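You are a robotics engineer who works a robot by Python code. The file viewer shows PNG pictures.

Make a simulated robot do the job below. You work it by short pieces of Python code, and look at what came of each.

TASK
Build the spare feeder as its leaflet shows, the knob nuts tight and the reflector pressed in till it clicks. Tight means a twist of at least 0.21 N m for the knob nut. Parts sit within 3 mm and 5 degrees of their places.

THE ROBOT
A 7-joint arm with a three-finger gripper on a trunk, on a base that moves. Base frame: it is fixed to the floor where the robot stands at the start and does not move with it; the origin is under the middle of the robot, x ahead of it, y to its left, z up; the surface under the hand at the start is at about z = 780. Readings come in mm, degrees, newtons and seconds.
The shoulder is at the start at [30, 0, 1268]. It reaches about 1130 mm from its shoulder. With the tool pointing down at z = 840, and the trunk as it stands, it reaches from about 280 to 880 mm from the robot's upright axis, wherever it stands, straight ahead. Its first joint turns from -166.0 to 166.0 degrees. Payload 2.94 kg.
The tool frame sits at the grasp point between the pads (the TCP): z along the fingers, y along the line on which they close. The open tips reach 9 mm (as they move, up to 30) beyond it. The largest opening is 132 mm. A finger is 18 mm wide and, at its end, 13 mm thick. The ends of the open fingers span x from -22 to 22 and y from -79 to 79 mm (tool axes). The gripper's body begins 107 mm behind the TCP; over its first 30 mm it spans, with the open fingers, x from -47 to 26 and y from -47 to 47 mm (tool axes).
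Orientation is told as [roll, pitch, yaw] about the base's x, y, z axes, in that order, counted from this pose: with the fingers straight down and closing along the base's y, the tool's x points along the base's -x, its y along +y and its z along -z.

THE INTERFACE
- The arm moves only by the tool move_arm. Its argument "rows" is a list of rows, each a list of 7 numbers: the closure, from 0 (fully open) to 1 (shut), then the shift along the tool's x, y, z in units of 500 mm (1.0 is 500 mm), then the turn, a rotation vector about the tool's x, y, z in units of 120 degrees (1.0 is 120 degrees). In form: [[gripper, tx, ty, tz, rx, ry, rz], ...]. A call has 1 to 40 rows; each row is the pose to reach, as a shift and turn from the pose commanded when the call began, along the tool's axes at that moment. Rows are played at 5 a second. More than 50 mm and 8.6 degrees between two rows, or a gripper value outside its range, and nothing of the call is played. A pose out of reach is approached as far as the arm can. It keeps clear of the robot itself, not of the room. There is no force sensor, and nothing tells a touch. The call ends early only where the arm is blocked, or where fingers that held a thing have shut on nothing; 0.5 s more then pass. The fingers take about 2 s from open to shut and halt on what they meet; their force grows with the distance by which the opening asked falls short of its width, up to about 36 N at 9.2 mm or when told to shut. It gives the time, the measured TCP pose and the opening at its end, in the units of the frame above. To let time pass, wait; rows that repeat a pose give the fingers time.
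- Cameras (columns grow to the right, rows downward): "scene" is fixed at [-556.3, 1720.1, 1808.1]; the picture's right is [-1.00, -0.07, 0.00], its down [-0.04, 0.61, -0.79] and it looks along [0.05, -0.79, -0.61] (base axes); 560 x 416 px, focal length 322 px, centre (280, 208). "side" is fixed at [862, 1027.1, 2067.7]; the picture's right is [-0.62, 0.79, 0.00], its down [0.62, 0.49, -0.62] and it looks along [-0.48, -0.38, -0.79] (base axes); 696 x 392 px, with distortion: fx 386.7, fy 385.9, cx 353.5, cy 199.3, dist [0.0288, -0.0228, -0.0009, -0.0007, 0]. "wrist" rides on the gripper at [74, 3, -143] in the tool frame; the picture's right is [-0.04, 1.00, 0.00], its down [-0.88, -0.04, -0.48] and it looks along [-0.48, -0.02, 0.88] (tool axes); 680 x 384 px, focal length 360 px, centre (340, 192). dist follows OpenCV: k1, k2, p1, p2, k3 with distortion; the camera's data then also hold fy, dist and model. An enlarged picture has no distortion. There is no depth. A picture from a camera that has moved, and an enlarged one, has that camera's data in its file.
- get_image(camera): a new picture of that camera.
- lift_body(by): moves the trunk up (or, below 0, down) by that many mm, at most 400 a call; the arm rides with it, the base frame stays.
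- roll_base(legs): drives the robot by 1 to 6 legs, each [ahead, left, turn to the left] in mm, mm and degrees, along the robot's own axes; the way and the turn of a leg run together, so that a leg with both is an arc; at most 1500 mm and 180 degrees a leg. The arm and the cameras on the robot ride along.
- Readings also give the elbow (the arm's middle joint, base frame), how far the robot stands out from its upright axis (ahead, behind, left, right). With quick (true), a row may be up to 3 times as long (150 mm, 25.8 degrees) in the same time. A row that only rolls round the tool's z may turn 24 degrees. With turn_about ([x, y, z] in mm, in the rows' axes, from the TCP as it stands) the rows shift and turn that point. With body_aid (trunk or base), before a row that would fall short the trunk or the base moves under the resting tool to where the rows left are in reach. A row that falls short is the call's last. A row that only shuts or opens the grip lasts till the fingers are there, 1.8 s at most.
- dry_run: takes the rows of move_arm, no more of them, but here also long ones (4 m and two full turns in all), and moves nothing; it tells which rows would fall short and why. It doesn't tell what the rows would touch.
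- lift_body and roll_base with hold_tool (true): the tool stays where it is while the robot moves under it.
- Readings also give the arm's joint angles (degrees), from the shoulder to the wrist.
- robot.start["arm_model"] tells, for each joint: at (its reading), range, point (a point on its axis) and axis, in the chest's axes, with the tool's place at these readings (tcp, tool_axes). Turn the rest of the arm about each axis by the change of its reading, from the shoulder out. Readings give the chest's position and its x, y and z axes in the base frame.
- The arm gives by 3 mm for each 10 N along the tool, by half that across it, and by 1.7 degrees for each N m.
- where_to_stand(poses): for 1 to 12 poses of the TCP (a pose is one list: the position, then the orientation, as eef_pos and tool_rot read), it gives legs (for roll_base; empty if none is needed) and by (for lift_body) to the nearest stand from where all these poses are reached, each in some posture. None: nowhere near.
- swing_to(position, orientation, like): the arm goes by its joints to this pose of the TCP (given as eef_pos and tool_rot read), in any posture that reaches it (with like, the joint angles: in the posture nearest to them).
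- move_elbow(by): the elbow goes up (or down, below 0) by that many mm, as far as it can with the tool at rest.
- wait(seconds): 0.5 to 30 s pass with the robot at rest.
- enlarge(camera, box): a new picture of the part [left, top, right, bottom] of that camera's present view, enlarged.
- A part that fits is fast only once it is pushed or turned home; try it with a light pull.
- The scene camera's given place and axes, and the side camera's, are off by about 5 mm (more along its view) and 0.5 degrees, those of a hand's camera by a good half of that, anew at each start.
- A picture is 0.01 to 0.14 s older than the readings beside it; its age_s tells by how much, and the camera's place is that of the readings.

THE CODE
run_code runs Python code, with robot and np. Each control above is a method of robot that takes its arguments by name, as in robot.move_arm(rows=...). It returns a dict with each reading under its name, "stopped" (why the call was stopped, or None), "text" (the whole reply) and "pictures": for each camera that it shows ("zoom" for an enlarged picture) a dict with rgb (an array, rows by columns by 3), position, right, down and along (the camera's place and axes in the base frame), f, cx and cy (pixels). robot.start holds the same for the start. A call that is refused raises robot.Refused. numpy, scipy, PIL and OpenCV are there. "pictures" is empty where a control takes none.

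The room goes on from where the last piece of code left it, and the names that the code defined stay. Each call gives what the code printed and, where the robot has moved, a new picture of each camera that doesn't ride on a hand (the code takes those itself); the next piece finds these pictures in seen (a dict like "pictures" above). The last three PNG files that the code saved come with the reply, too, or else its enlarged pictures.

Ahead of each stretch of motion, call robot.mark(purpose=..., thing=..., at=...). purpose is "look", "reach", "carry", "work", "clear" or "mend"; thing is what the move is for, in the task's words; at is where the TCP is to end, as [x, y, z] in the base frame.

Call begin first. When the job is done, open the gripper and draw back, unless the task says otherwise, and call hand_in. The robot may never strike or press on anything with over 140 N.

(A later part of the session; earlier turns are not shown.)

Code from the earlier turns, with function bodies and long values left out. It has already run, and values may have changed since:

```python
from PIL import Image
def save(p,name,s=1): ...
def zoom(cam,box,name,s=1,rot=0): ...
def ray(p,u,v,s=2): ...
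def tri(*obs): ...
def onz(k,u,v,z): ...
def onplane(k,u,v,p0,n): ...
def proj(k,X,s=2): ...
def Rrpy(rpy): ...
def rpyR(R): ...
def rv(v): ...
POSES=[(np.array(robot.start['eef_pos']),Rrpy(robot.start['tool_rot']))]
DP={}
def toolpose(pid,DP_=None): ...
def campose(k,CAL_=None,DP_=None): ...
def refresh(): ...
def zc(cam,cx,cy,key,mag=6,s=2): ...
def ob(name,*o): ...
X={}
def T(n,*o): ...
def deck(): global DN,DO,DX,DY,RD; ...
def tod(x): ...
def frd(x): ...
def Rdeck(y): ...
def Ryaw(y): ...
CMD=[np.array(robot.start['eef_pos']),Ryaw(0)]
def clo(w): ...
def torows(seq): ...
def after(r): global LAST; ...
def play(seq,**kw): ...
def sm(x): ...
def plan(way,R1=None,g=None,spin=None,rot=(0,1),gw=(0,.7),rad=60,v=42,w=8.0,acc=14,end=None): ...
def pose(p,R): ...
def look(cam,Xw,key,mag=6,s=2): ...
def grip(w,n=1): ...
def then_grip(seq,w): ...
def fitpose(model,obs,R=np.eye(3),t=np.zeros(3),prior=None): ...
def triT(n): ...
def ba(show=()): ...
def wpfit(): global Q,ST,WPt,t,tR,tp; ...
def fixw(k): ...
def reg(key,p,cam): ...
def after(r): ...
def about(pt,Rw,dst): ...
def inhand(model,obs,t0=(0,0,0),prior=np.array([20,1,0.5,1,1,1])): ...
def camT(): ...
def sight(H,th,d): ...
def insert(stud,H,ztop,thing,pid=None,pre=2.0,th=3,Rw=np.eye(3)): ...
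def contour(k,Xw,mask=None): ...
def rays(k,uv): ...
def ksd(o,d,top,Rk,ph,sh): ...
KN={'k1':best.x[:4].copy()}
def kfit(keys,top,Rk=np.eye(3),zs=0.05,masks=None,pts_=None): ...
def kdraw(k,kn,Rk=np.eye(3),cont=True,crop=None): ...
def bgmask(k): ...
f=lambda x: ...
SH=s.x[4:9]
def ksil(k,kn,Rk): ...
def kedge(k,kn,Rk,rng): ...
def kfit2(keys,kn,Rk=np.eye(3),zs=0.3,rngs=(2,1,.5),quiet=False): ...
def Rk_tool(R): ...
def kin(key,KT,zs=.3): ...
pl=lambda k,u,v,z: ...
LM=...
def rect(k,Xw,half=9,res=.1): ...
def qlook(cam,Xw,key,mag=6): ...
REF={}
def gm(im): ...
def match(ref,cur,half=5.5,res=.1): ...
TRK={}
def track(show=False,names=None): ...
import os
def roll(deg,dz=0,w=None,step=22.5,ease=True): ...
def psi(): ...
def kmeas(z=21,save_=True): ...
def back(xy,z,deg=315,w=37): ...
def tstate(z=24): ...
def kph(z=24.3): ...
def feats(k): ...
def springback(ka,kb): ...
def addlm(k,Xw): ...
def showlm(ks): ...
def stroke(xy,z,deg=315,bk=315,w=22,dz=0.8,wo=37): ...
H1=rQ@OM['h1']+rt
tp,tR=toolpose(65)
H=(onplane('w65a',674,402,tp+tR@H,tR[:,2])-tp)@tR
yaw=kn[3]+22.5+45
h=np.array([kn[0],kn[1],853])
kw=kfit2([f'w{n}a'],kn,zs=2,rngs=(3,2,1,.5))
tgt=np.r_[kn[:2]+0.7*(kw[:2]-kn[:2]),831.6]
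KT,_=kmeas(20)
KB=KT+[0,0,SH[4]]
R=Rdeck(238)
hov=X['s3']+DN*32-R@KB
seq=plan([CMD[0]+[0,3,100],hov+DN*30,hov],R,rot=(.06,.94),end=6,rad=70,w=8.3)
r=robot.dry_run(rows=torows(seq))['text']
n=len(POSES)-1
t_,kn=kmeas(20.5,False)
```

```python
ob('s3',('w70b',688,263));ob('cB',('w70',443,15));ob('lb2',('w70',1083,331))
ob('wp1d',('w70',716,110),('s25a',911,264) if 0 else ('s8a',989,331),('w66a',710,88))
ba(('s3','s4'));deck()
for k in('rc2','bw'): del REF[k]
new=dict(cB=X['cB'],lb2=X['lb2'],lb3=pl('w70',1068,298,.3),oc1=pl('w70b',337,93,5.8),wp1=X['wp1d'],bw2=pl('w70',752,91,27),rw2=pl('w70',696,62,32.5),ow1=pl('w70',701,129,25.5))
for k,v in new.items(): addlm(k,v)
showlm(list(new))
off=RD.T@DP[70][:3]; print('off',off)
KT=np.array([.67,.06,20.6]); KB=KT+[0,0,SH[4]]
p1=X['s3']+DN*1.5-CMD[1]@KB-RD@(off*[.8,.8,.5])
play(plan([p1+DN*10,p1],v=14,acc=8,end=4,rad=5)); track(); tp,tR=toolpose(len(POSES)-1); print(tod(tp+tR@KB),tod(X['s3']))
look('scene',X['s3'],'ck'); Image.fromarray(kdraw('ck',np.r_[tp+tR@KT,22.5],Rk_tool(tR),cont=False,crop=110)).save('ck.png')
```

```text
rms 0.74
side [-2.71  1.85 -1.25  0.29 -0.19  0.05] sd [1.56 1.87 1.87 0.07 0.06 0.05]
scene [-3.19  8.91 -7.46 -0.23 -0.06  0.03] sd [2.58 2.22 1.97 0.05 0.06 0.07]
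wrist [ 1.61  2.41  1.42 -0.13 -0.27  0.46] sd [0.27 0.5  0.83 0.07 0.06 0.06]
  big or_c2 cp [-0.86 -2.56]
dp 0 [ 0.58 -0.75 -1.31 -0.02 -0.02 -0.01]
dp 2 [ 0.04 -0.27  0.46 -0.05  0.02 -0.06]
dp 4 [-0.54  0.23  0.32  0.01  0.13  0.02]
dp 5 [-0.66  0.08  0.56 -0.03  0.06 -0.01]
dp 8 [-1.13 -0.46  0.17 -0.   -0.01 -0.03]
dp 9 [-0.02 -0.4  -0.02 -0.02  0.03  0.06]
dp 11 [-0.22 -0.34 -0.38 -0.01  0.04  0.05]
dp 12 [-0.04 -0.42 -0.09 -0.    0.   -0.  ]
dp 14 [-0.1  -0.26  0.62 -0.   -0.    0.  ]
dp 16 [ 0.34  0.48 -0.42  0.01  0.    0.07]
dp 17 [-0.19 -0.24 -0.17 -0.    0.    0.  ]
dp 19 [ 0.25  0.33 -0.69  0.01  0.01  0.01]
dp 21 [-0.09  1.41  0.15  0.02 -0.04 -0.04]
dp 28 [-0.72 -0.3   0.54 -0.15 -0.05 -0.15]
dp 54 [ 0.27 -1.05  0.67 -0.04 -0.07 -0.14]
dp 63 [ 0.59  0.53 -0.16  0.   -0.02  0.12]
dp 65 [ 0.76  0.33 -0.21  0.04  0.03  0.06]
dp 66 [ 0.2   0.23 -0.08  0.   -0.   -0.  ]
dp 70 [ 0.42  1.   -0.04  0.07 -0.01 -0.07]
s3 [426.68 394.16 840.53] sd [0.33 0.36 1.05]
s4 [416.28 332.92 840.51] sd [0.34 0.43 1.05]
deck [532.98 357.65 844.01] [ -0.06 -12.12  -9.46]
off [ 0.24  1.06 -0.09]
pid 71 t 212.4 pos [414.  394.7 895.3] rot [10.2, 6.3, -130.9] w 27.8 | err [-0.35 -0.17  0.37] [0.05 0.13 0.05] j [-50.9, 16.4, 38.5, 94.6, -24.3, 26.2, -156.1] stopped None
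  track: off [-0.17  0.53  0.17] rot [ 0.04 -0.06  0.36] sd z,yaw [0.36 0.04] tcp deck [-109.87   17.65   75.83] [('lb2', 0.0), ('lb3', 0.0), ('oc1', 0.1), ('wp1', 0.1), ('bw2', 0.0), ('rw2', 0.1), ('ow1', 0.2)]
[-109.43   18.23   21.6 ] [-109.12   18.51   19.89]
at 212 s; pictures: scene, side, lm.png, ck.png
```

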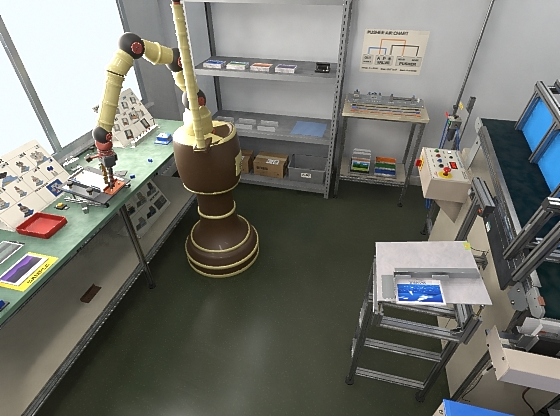

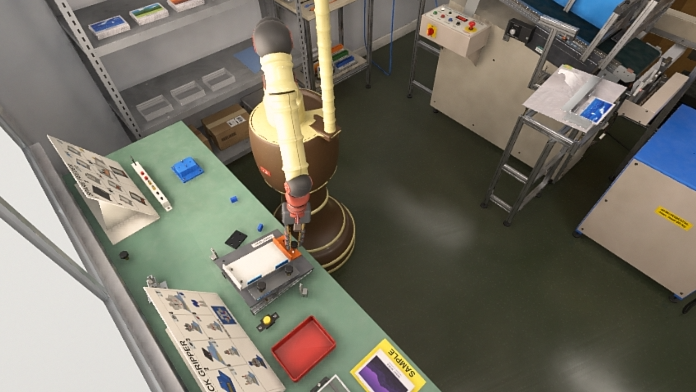

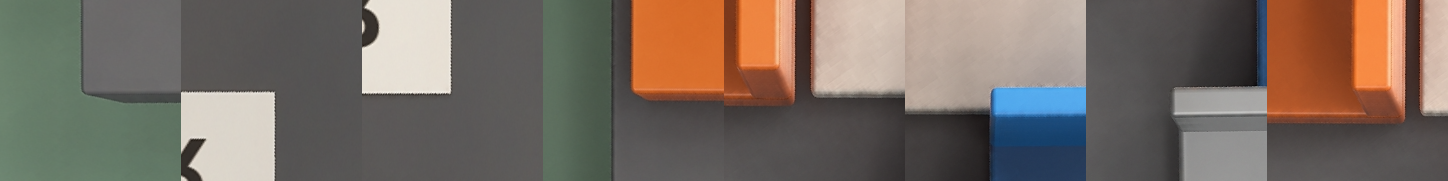

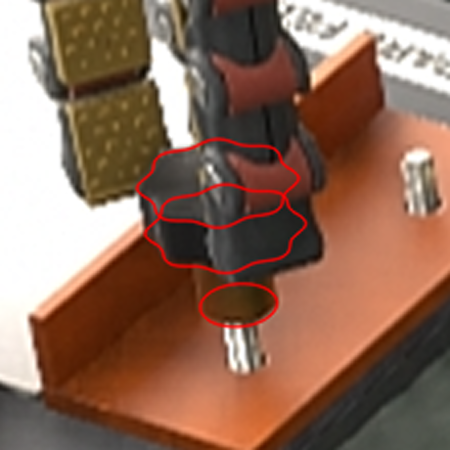

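```python
def onthread(stud,thing):
    tp,tR=toolpose(len(POSES)-1); e=tod(stud)-tod(tp+tR@KB); oz=TRK[len(POSES)-1][0][2]
    pa=CMD[0]+RD@[e[0],e[1],-1.2]; p1=pa+DN*(43.3+KT[2]-0.4-oz*.7-tod(pa)[2])
    play(plan([pa,p1],v=4,acc=2,end=1.5,rad=1)); track(); t_,kn=kmeas(KT[2],False)
    assert tod(kn[:3])[2]<44.8
    robot.mark(purpose='work',thing=thing,at=list(p1))
    ax=np.array([KT[0],KT[1],0.]); c=CMD[0]+CMD[1]@ax
    play([(c+(p-CMD[0])-R@ax,R,g) for p,R,g in roll(315,0.9)])
    track(); kmeas(KT[2]); look('scene',stud,'ck')
onthread(X['s3'],'third knob nut')
```

```text
pid 72 t 213.5 pos [416.1 395.1 883.6] rot [10.2, 6.4, -130.7] w 27.8 | err [-1.14  0.44  0.6 ] [0.13 0.06 0.25] j [-50.7, 17.5, 39.1, 93.9, -25.2, 25.2, -155.5] stopped None
  track: off [-0.33  0.22  0.5 ] rot [-0.03 -0.1   0.43] sd z,yaw [0.34 0.04] tcp deck [-109.72   17.63   63.88] [('lb2', 0.1), ('lb3', 0.0), ('oc1', 0.1), ('wp1', 0.1), ('bw2', 0.1), ('rw2', 0.1), ('ow1', 0.0)]
knob in hand [ 0.69  0.02 20.86] phase 0.0
  knob top deck [-109.31   18.19   43.03]
pid 73 t 217.0 pos [418.3 394.9 884.1] rot [11.7, -2.7, -86.7] w 27.8 | err [0.42 0.48 1.88] [0.04 0.1  0.09] j [-50.4, 0.8, 70.1, 70.5, -18.7, 33.8, 152.1] stopped None
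  track: off [-0.32  0.27  0.23] rot [-0.12 -0.01  0.01] sd z,yaw [0.26 0.03] tcp deck [-109.21   17.55   62.71] [('cD', 0.3), ('hole', 0.1), ('lb1', 0.7), ('lipA', 0.1), ('pin1', 0.2), ('cA', 0.0), ('oc1', 0.1), ('bw2', 0.3), ('rw2', 0.2)]
knob in hand [ 0.73 -0.01 20.75] phase 0.1
  knob top deck [-109.38   18.21   41.97]
at 217 s; pictures: scene, side, w73a.png, ck.png
```

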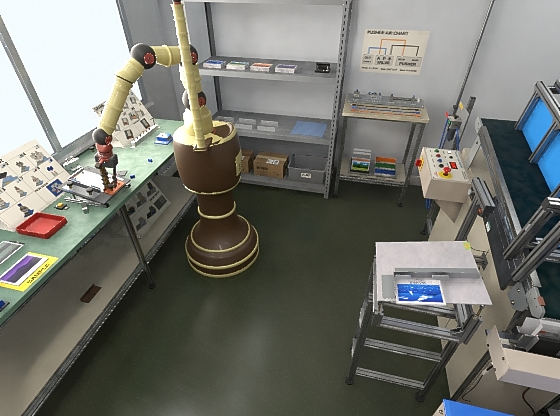

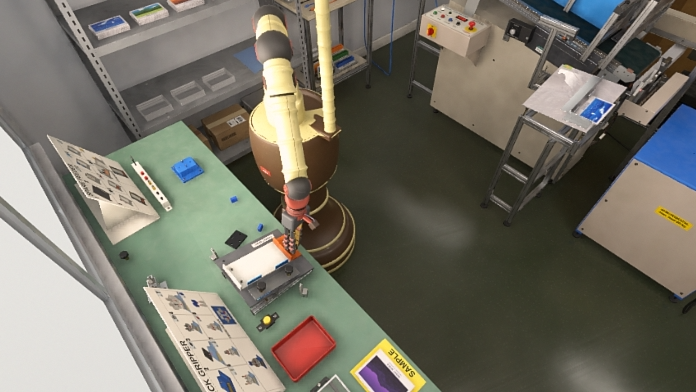

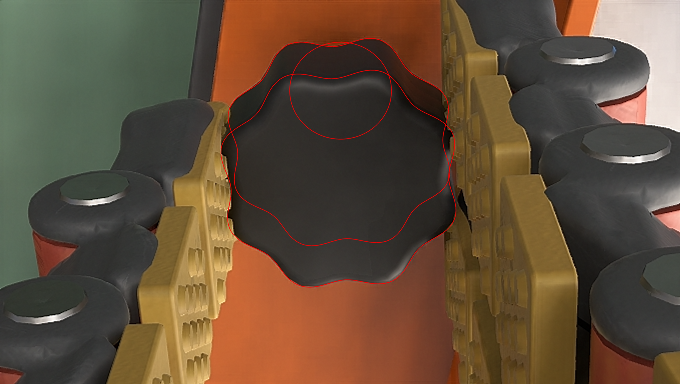

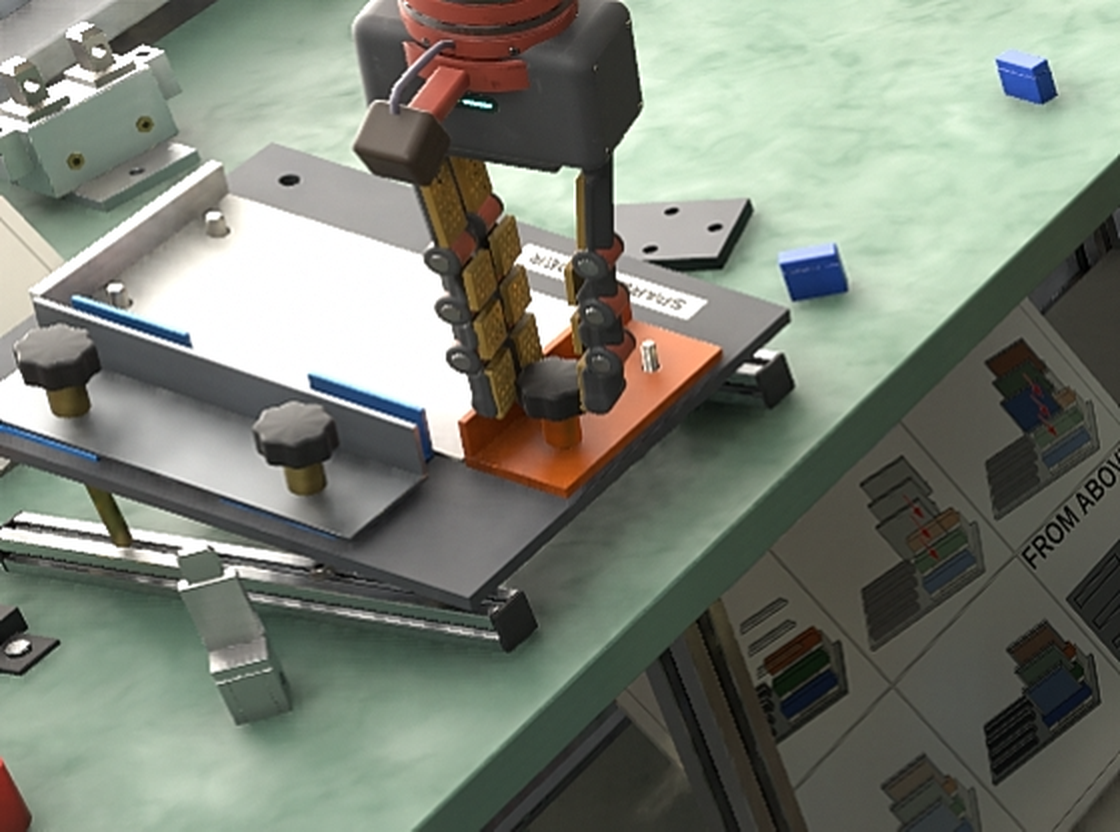

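```python
def finish(xy):
    for i in range(3):
        stroke(xy,62.0-.8*i,wo=36); o,r=track(); t_,kn=kmeas(20.5,False)
        assert 25<LAST['width']<30 and abs(kn[3]-22.5)<2 and tod(kn[:3])[2]<42.2-.8*i
    stroke(xy,59.8,deg=235,bk=270,w=0,dz=0.6,wo=36); n=len(POSES)-1
    track(); kph(20.8); zc('wrist',340,192,f'w{n}',1,1)
finish((-109.1,18.1)); look('scene',X['s3'],'ck');
```

```text
pid 74 t 225.4 pos [418.  395.2 879.7] rot [11.6, -2.6, -87.0] w 27.8 | err [-0.08 -0.02 -1.22] [ 0.14  0.2  -0.21] j [-50.5, 2.8, 66.7, 73.2, -19.3, 32.5, 153.1] stopped None
  track: off [-0.45  0.16 -0.94] rot [-0.13  0.11 -0.08] sd z,yaw [0.25 0.03] tcp deck [-109.56   18.26   60.26] [('cD', 0.3), ('hole', 0.0), ('lb1', 0.8), ('lipA', 0.1), ('pin1', 0.2), ('cA', 0.0), ('oc1', 0.1), ('bw2', 0.2), ('rw2', 0.2)]
knob in hand [-0.08  0.14 19.17] phase -0.1
  knob top deck [-109.44   18.17   41.1 ]
pid 75 t 234.1 pos [417.4 395.1 879.5] rot [11.6, -2.8, -86.7] w 27.9 | err [-0.84 -0.09 -0.64] [-0.07  0.19  0.09] j [-50.5, 4.1, 64.5, 74.9, -20.0, 31.8, 153.5] stopped None
  track: off [-0.59  0.47 -1.39] rot [-0.21  0.03  0.19] sd z,yaw [0.25 0.03] tcp deck [-109.69   18.57   59.01] [('cD', 0.2), ('hole', 0.1), ('lb1', 0.7), ('lipA', 0.1), ('pin1', 0.1), ('cA', 0.1), ('oc1', 0.1), ('bw2', 0.4), ('rw2', 0.3)]
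knob in hand [-0.39  0.15 18.75] phase -0.7
  knob top deck [-109.47   18.15   40.26]
pid 76 t 242.4 pos [417.9 396.2 879.8] rot [11.6, -2.4, -86.9] w 27.6 | err [-0.51  1.04  0.44] [ 0.33  0.21 -0.11] j [-50.3, 4.2, 63.9, 75.5, -19.6, 31.5, 153.2] stopped None
  track: off [-0.41  0.12 -0.26] rot [-0.06  0.11 -0.03] sd z,yaw [0.25 0.03] tcp deck [-109.51   18.22   59.34] [('cD', 0.3), ('hole', 0.0), ('lb1', 0.7), ('lipA', 0.1), ('pin1', 0.3), ('cA', 0.0), ('oc1', 0.1), ('bw2', 0.3), ('rw2', 0.2)]
knob in hand [-0.14  0.12 20.27] phase -0.5
  knob top deck [-109.41   18.09   39.06]
pid 77 t 249.5 pos [417.9 393.9 881.1] rot [8.0, -8.9, -51.9] w 27.6 | err [-0.59 -1.25  2.13] [-0.01  0.16  0.23] j [-50.5, 6.2, 60.0, 78.4, -20.8, 30.6, 119.2] stopped None
  track: off [-0.24 -0.11  1.73] rot [-0.11 -0.16  0.66] sd z,yaw [0.35 0.07] tcp deck [-109.34   17.99   60.93] [('cA', 0.3), ('lb2', 0.2), ('lb3', 0.1), ('oc1', 0.2), ('rw2', 0.2)]
  psi -42.0 phase in hand 17.0 abs 19.9 lag readings [0.23 0.35] w 27.6
at 249 s; pictures: scene, side, w77a.png, w77.png, ck.png
```

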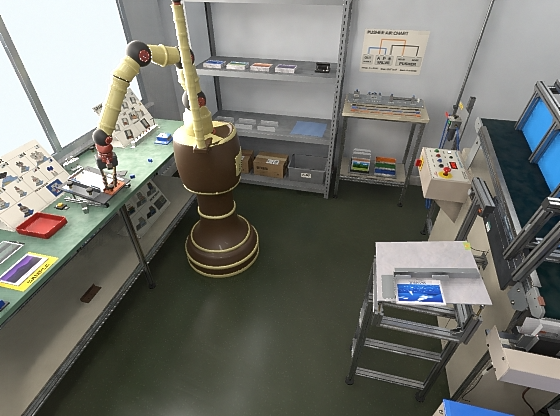

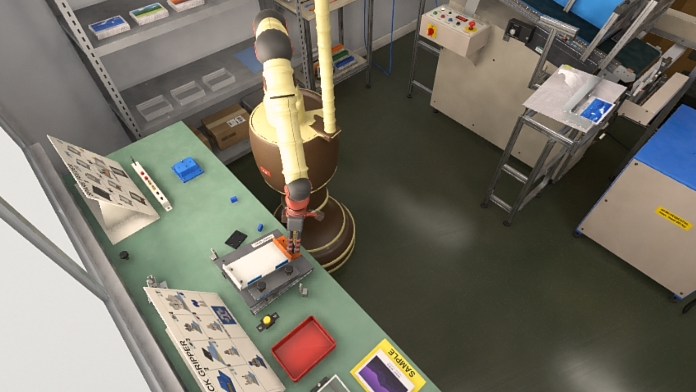

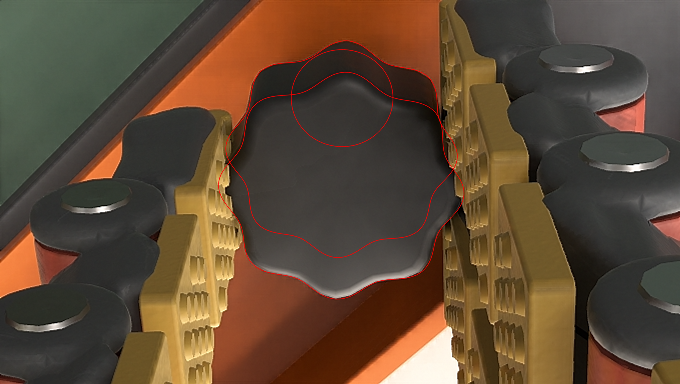

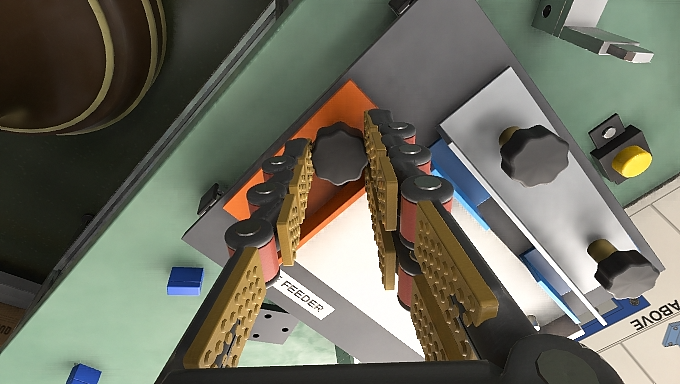

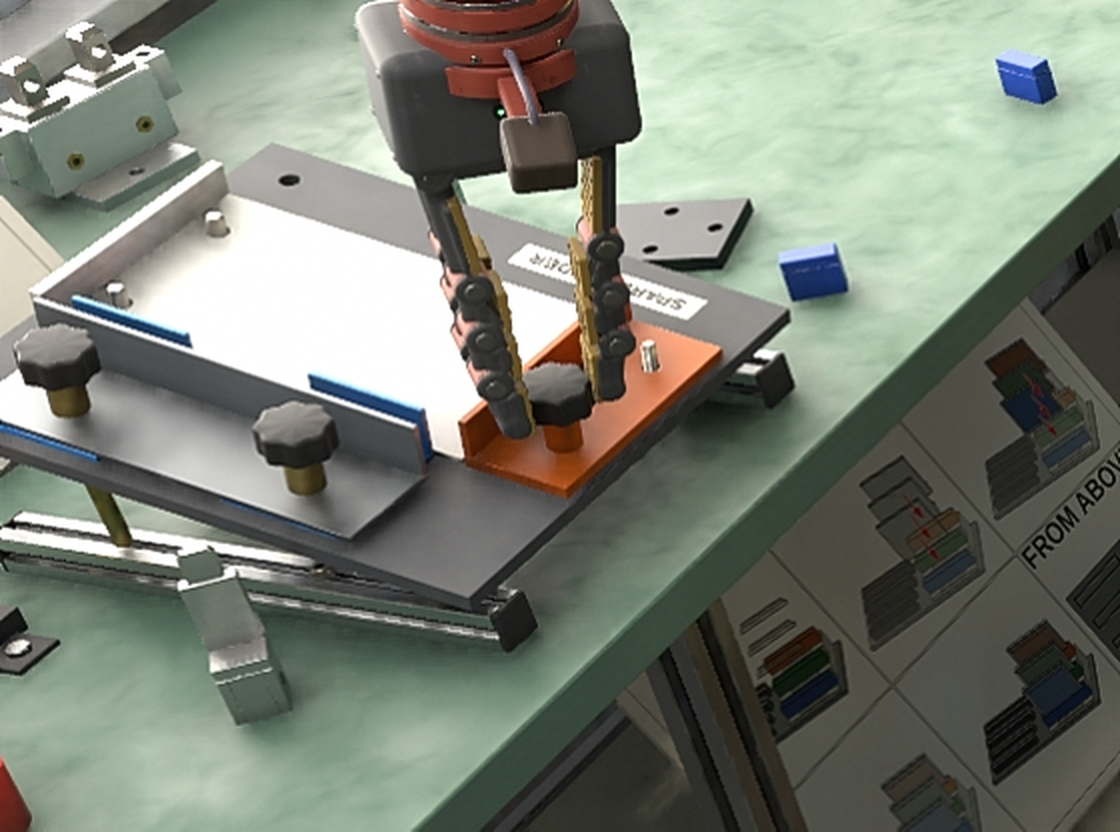

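```python
robot.mark(purpose='clear',thing='third knob nut',at=list(CMD[0]))
play(grip(42)); n=len(POSES)-1; zc('wrist',340,192,f'w{n}',1,1); springback('w77',f'w{n}'); os.remove(f'w{n}.png'); track()
T('leaf1 top',('s6',527,433),('cl',85,360)); T('leaf2 top',('s5',538,252),('c6',277,88))
print('table back edge',onz('s3',0,440,778),onz('s3',195,780,778))
zc('side',105,265,'sw',4); zc('scene',75,150,'cw',5);
```

```text
pid 78 t 250.9 pos [418.2 394.8 879.4] rot [7.9, -8.9, -52.2] w 42.1 | err [-0.29 -0.35  0.43] [-0.07  0.24 -0.08] j [-50.5, 6.4, 60.0, 78.3, -20.8, 30.8, 119.7] stopped None
  change: shift [-0.16  0.05 -0.66] rot [-0.16  0.13 -0.59] n 69 -> twist N m 0.34
  track: off [-0.66  0.17  2.07] rot [-0.03 -0.03  0.07] sd z,yaw [0.5  0.16] tcp deck [-109.76   18.27   61.27] [('cA', 0.0), ('lb2', 0.1), ('lb3', 0.1)]
leaf1 top [ 777.67 -193.46 1041.83] [1.3, 1.3]
leaf2 top [ 851.58  249.26 1042.55] [0.1, 0.1]
table back edge [ 859.54 -185.06  778.  ] [887.1  -26.02 778.  ]
at 251 s; pictures: scene, side, sw.png, cw.png
```

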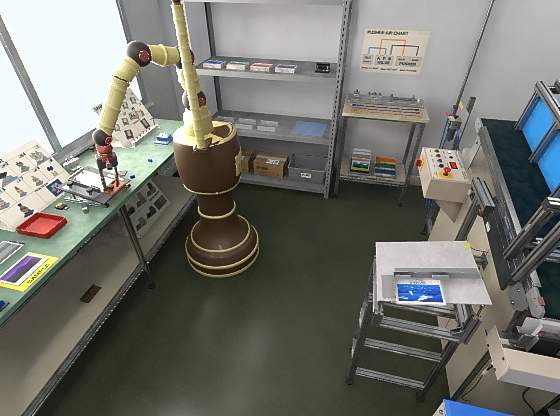

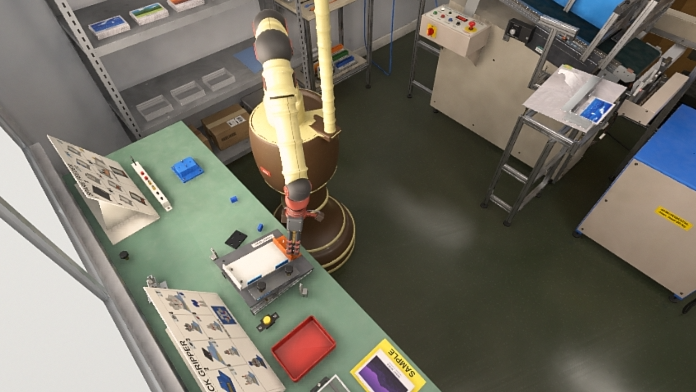

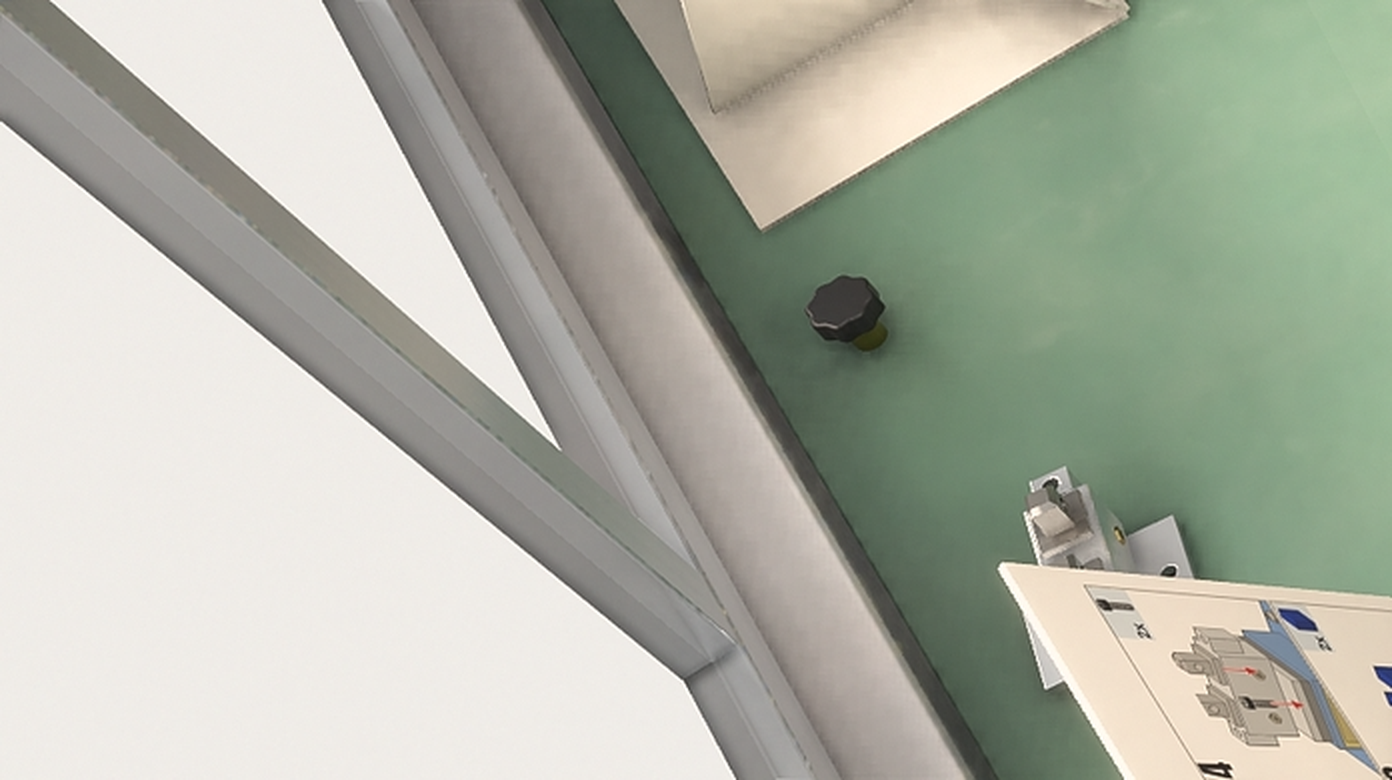

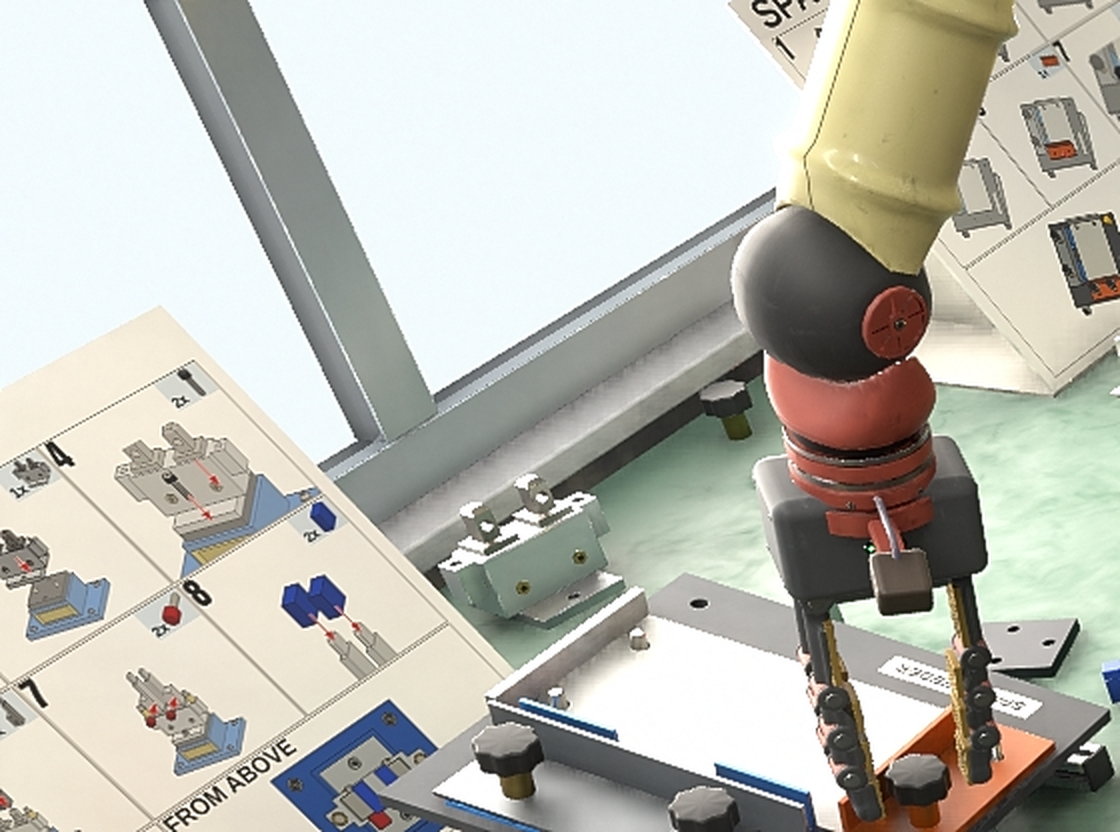

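```python
m=T('mullion',('sw',735,640),('cw',384,442)); kn=KN['k2'].copy(); kn=kfit2(['sw'],np.r_[onz('sw',843,303,811.7),kn[3]],zs=.05)
print('room to window frame',(m-kn[:3])@np.array([np.cos(np.radians(-9.5)),np.sin(np.radians(-9.5)),0]))
assert (m-kn[:3])@np.array([.986,-.165,0])>85
yaw=kn[3]+22.5-45; h=np.array([kn[0],kn[1],853])
seq=plan([CMD[0]+DN*60,h+[-8,8,70],h],Ryaw(yaw),clo(42),rot=(.1,.7),end=6); r=robot.dry_run(rows=torows(seq))['text']; print(len(seq),r); assert r.startswith('every')
print(min(p[2]-30 for p,_,_ in seq if 480<p[0]<750))
robot.mark(purpose='reach',thing='fourth knob nut',at=[kn[0],kn[1],831.6])
play(seq); n=len(POSES)-1
qlook('wrist',kn[:3],f'w{n}a',4)
kw=kfit2([f'w{n}a'],kn,zs=2,rngs=(4,2,1,.5)); print(kw[:3]-CMD[0])
Image.fromarray(kdraw(f'w{n}a',kw,cont=False)[::2,::2]).save(f'w{n}a.png'); look('side',CMD[0]+[0,0,100],'sk',3);
```

```text
mullion [938.42  48.03 851.71] [1.4, 1.4]
kfit [ 818.55 -103.58  811.7     9.13] n 113 med 0.12
room to window frame 93.20161965559149
23 every row is in reach
896.0538262250611
pid 79 t 256.5 pos [ 818.  -105.5  853.7] rot [0.1, 0.0, -13.5] w 42.1 | err [-0.55 -1.92  0.7 ] [ 0.1  -0.02 -0.13] j [7.6, 55.2, 26.6, 38.9, 0.2, 58.8, 5.8] stopped None
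kfit [ 819.69 -103.71  812.      9.11] n 121 med 0.053
[  1.14  -0.12 -41.  ]
at 257 s; pictures: scene, side, w79a.png, sk.png
```

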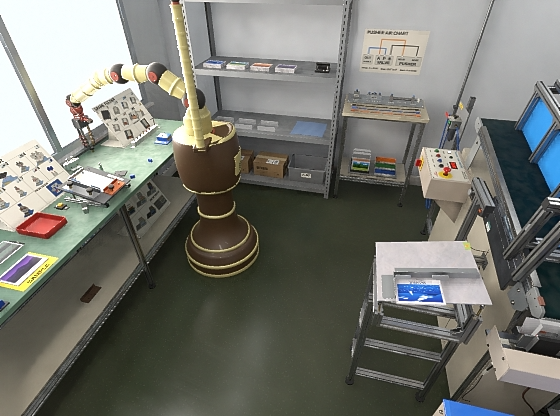

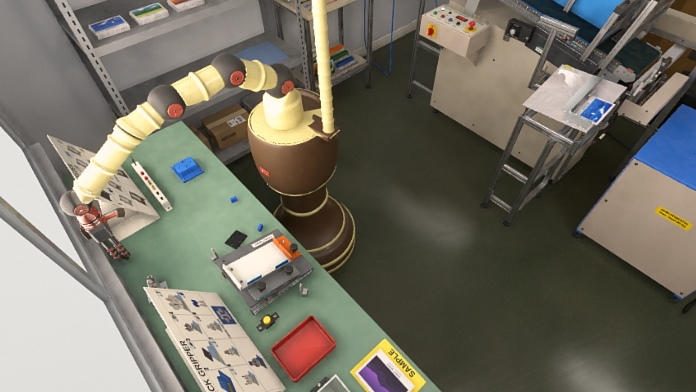

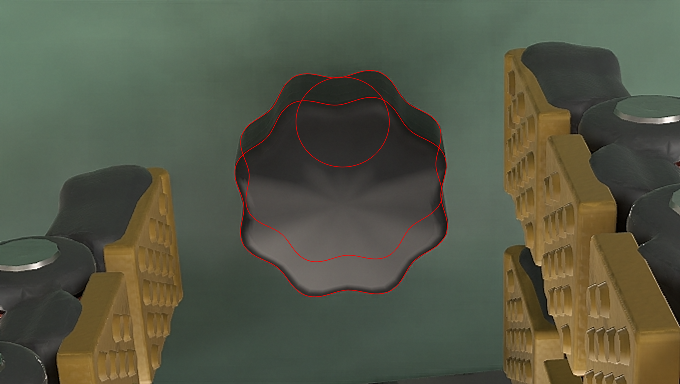

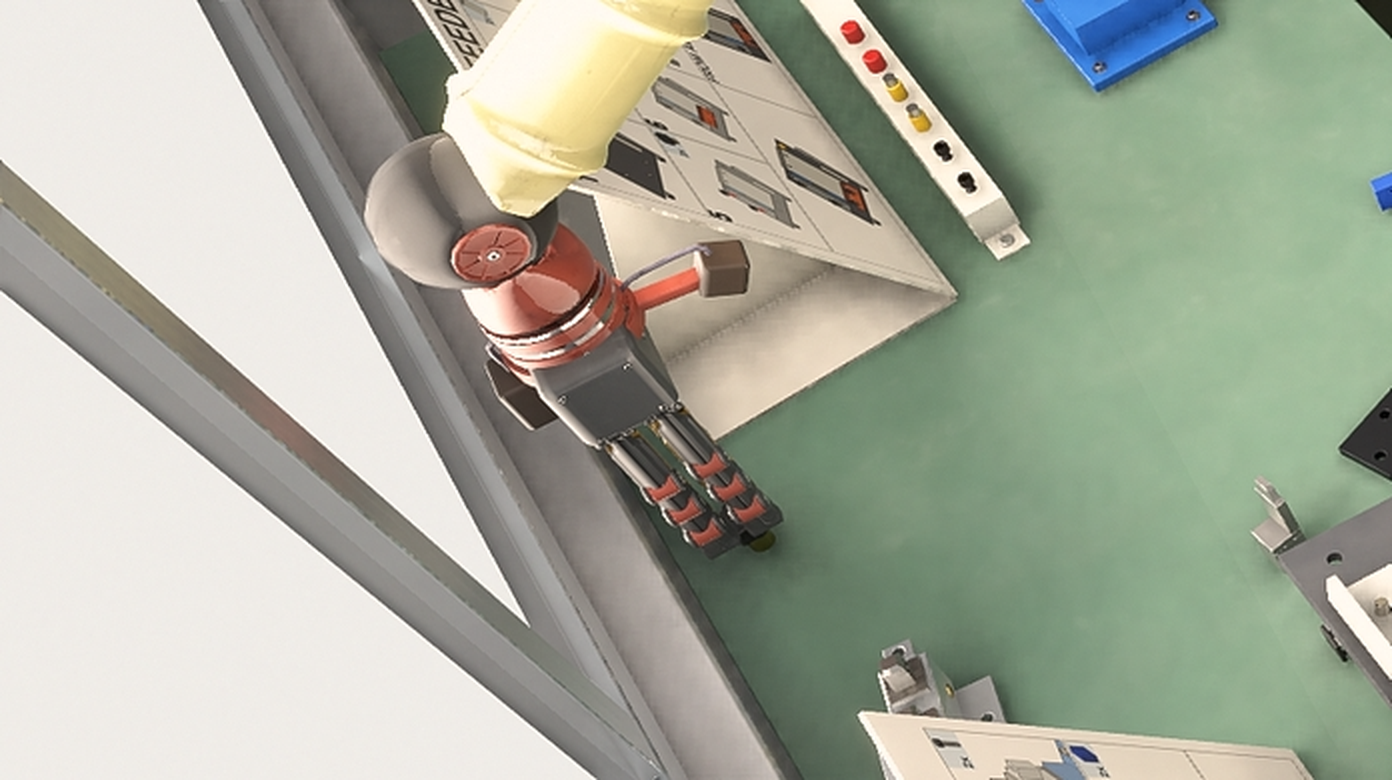

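```python
tgt=np.r_[kn[:2]+0.85*(kw[:2]-kn[:2]),831.8]
play(then_grip(plan([tgt+[0,0,10],tgt],end=4,v=10),0)); KT,_=kmeas(20,False)
assert abs(KT[0])<3 and 26<LAST['width']<30
KB=KT+[0,0,SH[4]]
R=Rdeck(234); hov=X['s4']+DN*33-R@KB+RD@[-.2,-.6,0]
robot.mark(purpose='carry',thing='fourth knob nut',at=list(X['s4']-DN*10-R@KB))
seq=plan([CMD[0]+[-6,8,105],hov+DN*28,hov],R,rot=(.17,.95),end=6,rad=70,w=8.4,spin=240); r=robot.dry_run(rows=torows(seq[:40]))['text']; print(len(seq),r); assert r.startswith('every')
print(min(p[2]-56 for p,_,_ in seq if 50<p[1]<320))
play(seq); n=len(POSES)-1
look('wrist',CMD[0]+CMD[1]@KB,f'w{n}b',4); zc('wrist',340,192,f'w{n}',1); print(proj(f'w{n}b',X['s4'])); t_,kn=kmeas(KT[2],False); track(); print(proj(f'w{n}b',X['s4']))
```

```text
pid 80 t 258.6 pos [ 819.4 -103.8  831.6] rot [0.0, 0.2, -13.5] w 27.9 | err [-0.12 -0.11 -0.2 ] [ 0.05  0.19 -0.13] j [7.6, 57.3, 28.0, 35.7, 0.1, 58.9, 5.9] stopped None
knob in hand [ 1.28  0.12 19.45] phase 0.2
  knob top deck [ 342.63 -407.63 -106.36]
38 would fall short: row 27, 28, 29, 30, 31, 32, 33, 34, 35, 36, 37, 38 (row 27: joint 7 at its end (1 is at the shoulder); short by 2.0 mm and 44.0 degrees; another posture of the arm reaches the last pose; with body_aid the robot looks for a place from which the rows are in reach)
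Traceback (most recent call last):
  File "code80", line 7, in <module>
    seq=plan([CMD[0]+[-6,8,105],hov+DN*28,hov],R,rot=(.17,.95),end=6,rad=70,w=8.4,spin=240); r=robot.dry_run(rows=torows(seq[:40]))['text']; print(len(seq),r); assert r.startswith('every')
                                                                                                                                                                       ~~~~~~~~~~~~^^^^^^^^^
AssertionError
at 259 s; pictures: scene, side, 828_zoom.png
```

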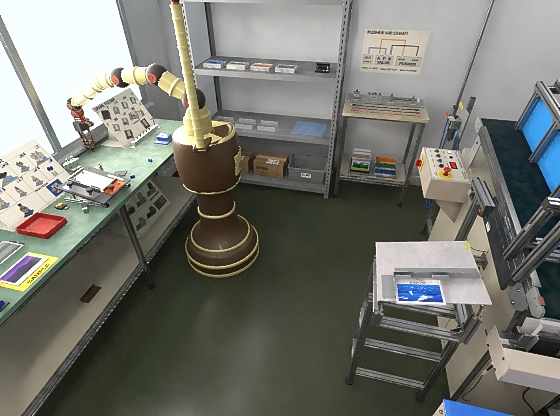

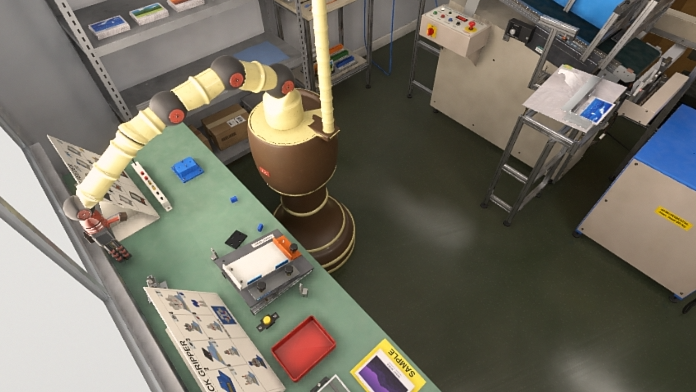

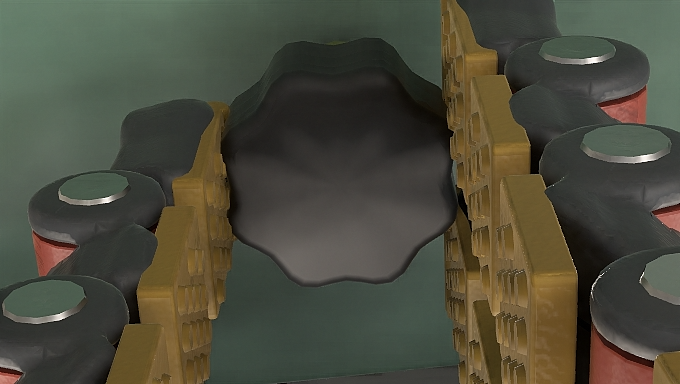

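```python
def dry(seq):
    rows=torows(seq[:40]); prev=np.zeros(3)
    for r in rows:
        v=np.array(r[4:]); nv=np.linalg.norm(v)
        if nv>1e-6: v=min((v*(1+k*3/nv) for k in(-1,0,1)),key=lambda a:np.linalg.norm(a-prev))
        r[4:]=map(float,v); prev=v
    t=robot.dry_run(rows=rows)['text']; print(len(seq),t); assert t.startswith('every')
dry(seq); print(min(p[2]-56 for p,_,_ in seq if 50<p[1]<320))
robot.mark(purpose='carry',thing='fourth knob nut',at=list(X['s4']-DN*10-R@KB))
play(seq); n=len(POSES)-1
look('wrist',CMD[0]+CMD[1]@KB,f'w{n}b',4); zc('wrist',340,192,f'w{n}',1); print(proj(f'w{n}b',X['s4'])); t_,kn=kmeas(KT[2],False); track(); print(proj(f'w{n}b',X['s4']))
```

```text
38 every row is in reach
886.2034644653745
pid 81 t 267.2 pos [398.7 334.8 924.7] rot [9.7, 7.1, -135.1] w 27.9 | err [1.5  0.19 0.25] [ 0.17  0.09 -0.22] j [-47.6, 0.7, 50.8, 96.0, -22.2, 27.3, -157.3] stopped None
[680.54 236.15]
knob in hand [ 1.29  0.12 19.41] phase 0.3
  knob top deck [-109.5   -44.19   86.51]
  track: off [ 1.61  1.3  -1.05] rot [ 0.02 -0.01  0.  ] sd z,yaw [0.32 0.06] tcp deck [-108.74  -43.86  104.87] [('lb2', 0.1), ('lb3', 0.0), ('oc1', 0.0)]
[675.31 264.74]
at 267 s; pictures: scene, side, w81b.png, w81.png
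```

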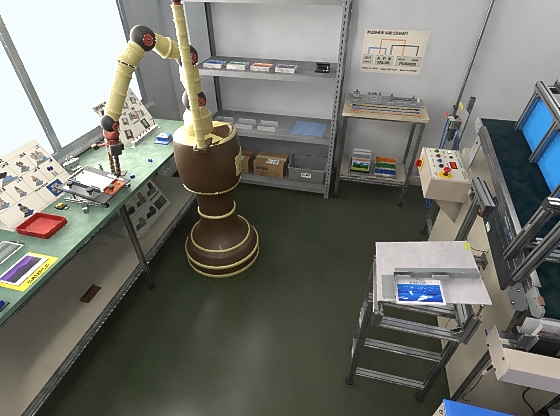

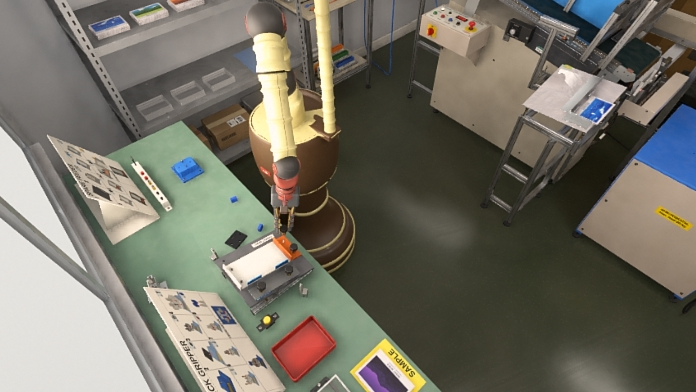

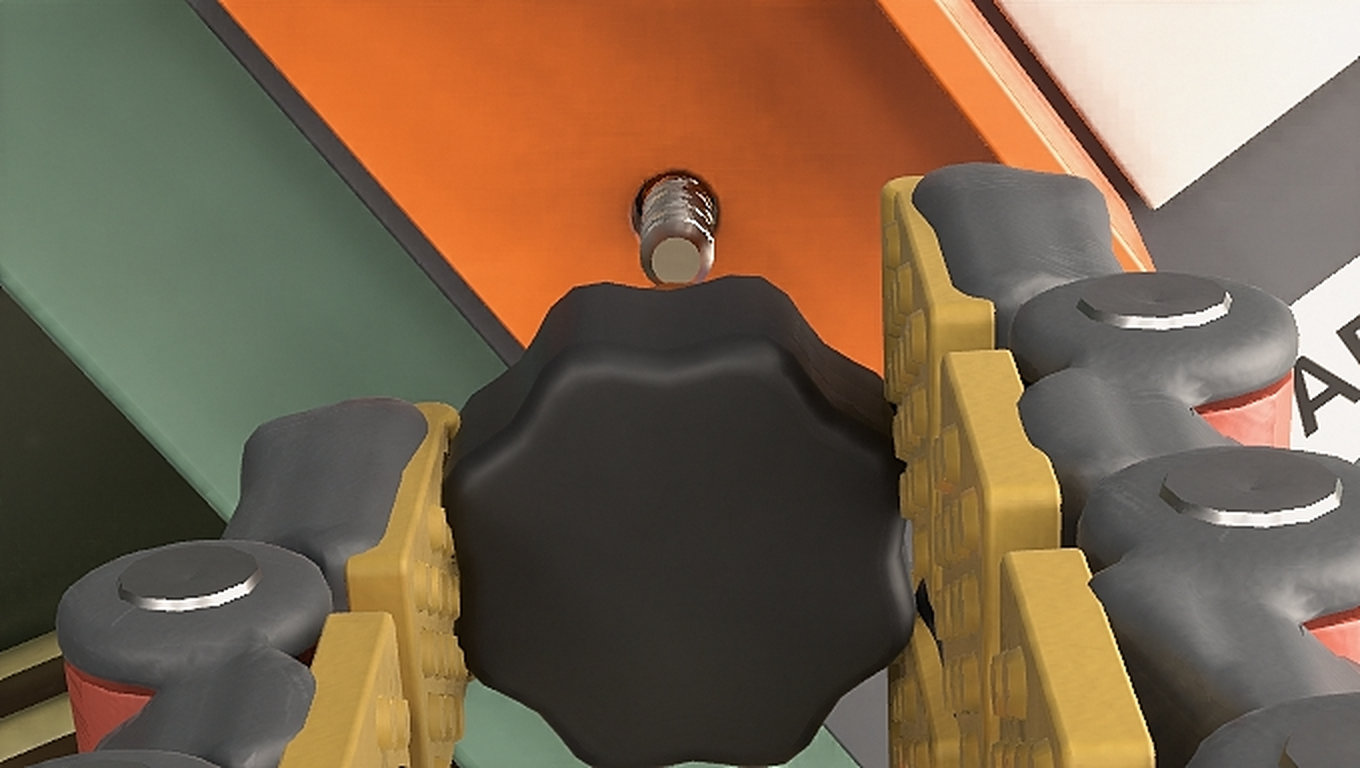

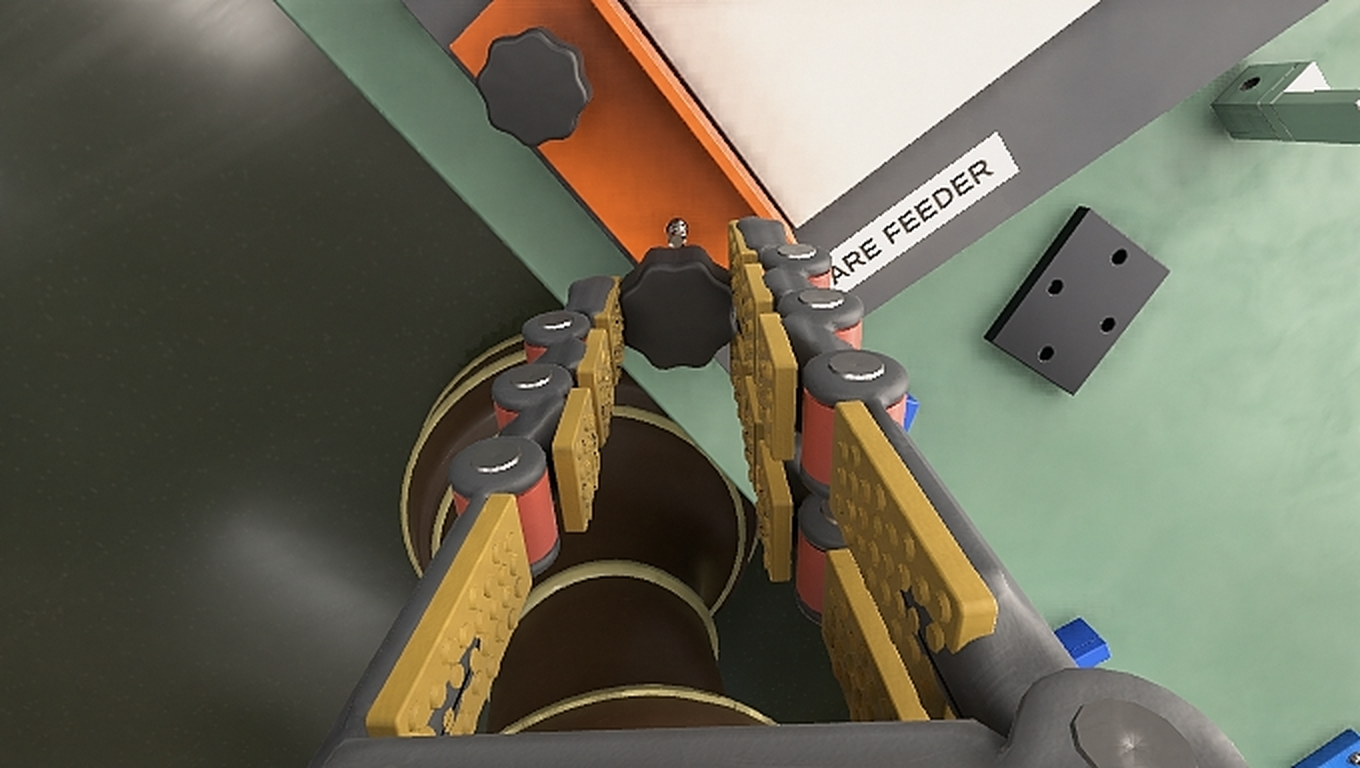

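```python
X['s4']=pl('w81b',675,260,19.8); print(tod(X['s4']))
for k,v in dict(wp2=pl('w81b',1155,209,2.3),lb2=LM['lb2'],lb3=LM['lb3'],lbt=pl('w81',880,243,.3)).items(): addlm(k,v)
off=RD.T@DP[81][:3]
KT=np.array([1.28,.12,19.45]); KB=KT+[0,0,SH[4]]
p1=X['s4']+DN*1.8-CMD[1]@KB-RD@(off*[.6,.6,.3])
play(plan([p1+DN*10,p1],v=14,acc=8,end=4,rad=5)); track(); tp,tR=toolpose(len(POSES)-1); e=tod(tp+tR@KB)-tod(X['s4']); print(e)
look('scene',X['s4'],'ck0'); Image.fromarray(kdraw('ck0',np.r_[tp+tR@KT,22.5],Rk_tool(tR),cont=False,crop=110)).save('ck0.png')
assert np.linalg.norm(e[:2])<1.2 and np.abs(TRK[len(POSES)-1][0]).sum()>0
onthread(X['s4'],'fourth knob nut')
```

```text
[-109.09  -43.29   19.8 ]
pid 82 t 269.5 pos [403.2 332.6 895.5] rot [9.7, 7.1, -135.1] w 27.9 | err [ 0.11 -1.12  1.41] [ 0.17  0.09 -0.22] j [-47.0, 1.7, 55.5, 92.3, -23.7, 25.4, -156.2] stopped None
  track: off [1.03 0.24 0.41] rot [ 0.   -0.02  0.02] sd z,yaw [0.27 0.05] tcp deck [-109.87  -44.79   75.4 ] [('lb2', 0.0), ('lb3', 0.0), ('oc1', 0.0), ('lbt', 0.0)]
[ 0.08 -0.54  2.53]
pid 83 t 271.0 pos [406.  333.1 882.9] rot [9.8, 7.0, -135.1] w 27.9 | err [ 0.23 -0.71  1.47] [ 0.03  0.09 -0.23] j [-46.9, 2.1, 57.9, 90.0, -24.2, 25.0, -155.8] stopped None
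  track: off [ 0.98 -0.05  0.82] rot [-0.   -0.01 -0.04] sd z,yaw [0.25 0.05] tcp deck [-110.    -44.54   62.88] [('lb2', 0.0), ('lb3', 0.0), ('oc1', 0.0), ('lbt', 0.0)]
knob in hand [ 1.22  0.14 19.59] phase 0.3
  knob top deck [-109.17  -43.64   43.29]
pid 84 t 274.4 pos [407.  333.3 881.2] rot [11.8, -1.9, -90.7] w 27.9 | err [ 0.2  -0.01  0.45] [ 0.04  0.17 -0.03] j [-46.7, -15.6, 87.4, 67.5, -17.4, 35.0, 150.9] stopped None
  track: off [1.76 0.26 0.48] rot [-0.02  0.2  -0.08] sd z,yaw [0.52 0.11] tcp deck [-108.3   -44.56   61.64] [('hole', 0.1), ('lb1', 0.4), ('lb2', 0.3), ('lb3', 0.2)]
knob in hand [ 1.24  0.14 19.47] phase 0.4
  knob top deck [-108.42  -43.32   42.17]
at 274 s; pictures: scene, side, ck0.png, w84a.png, ck.png
```

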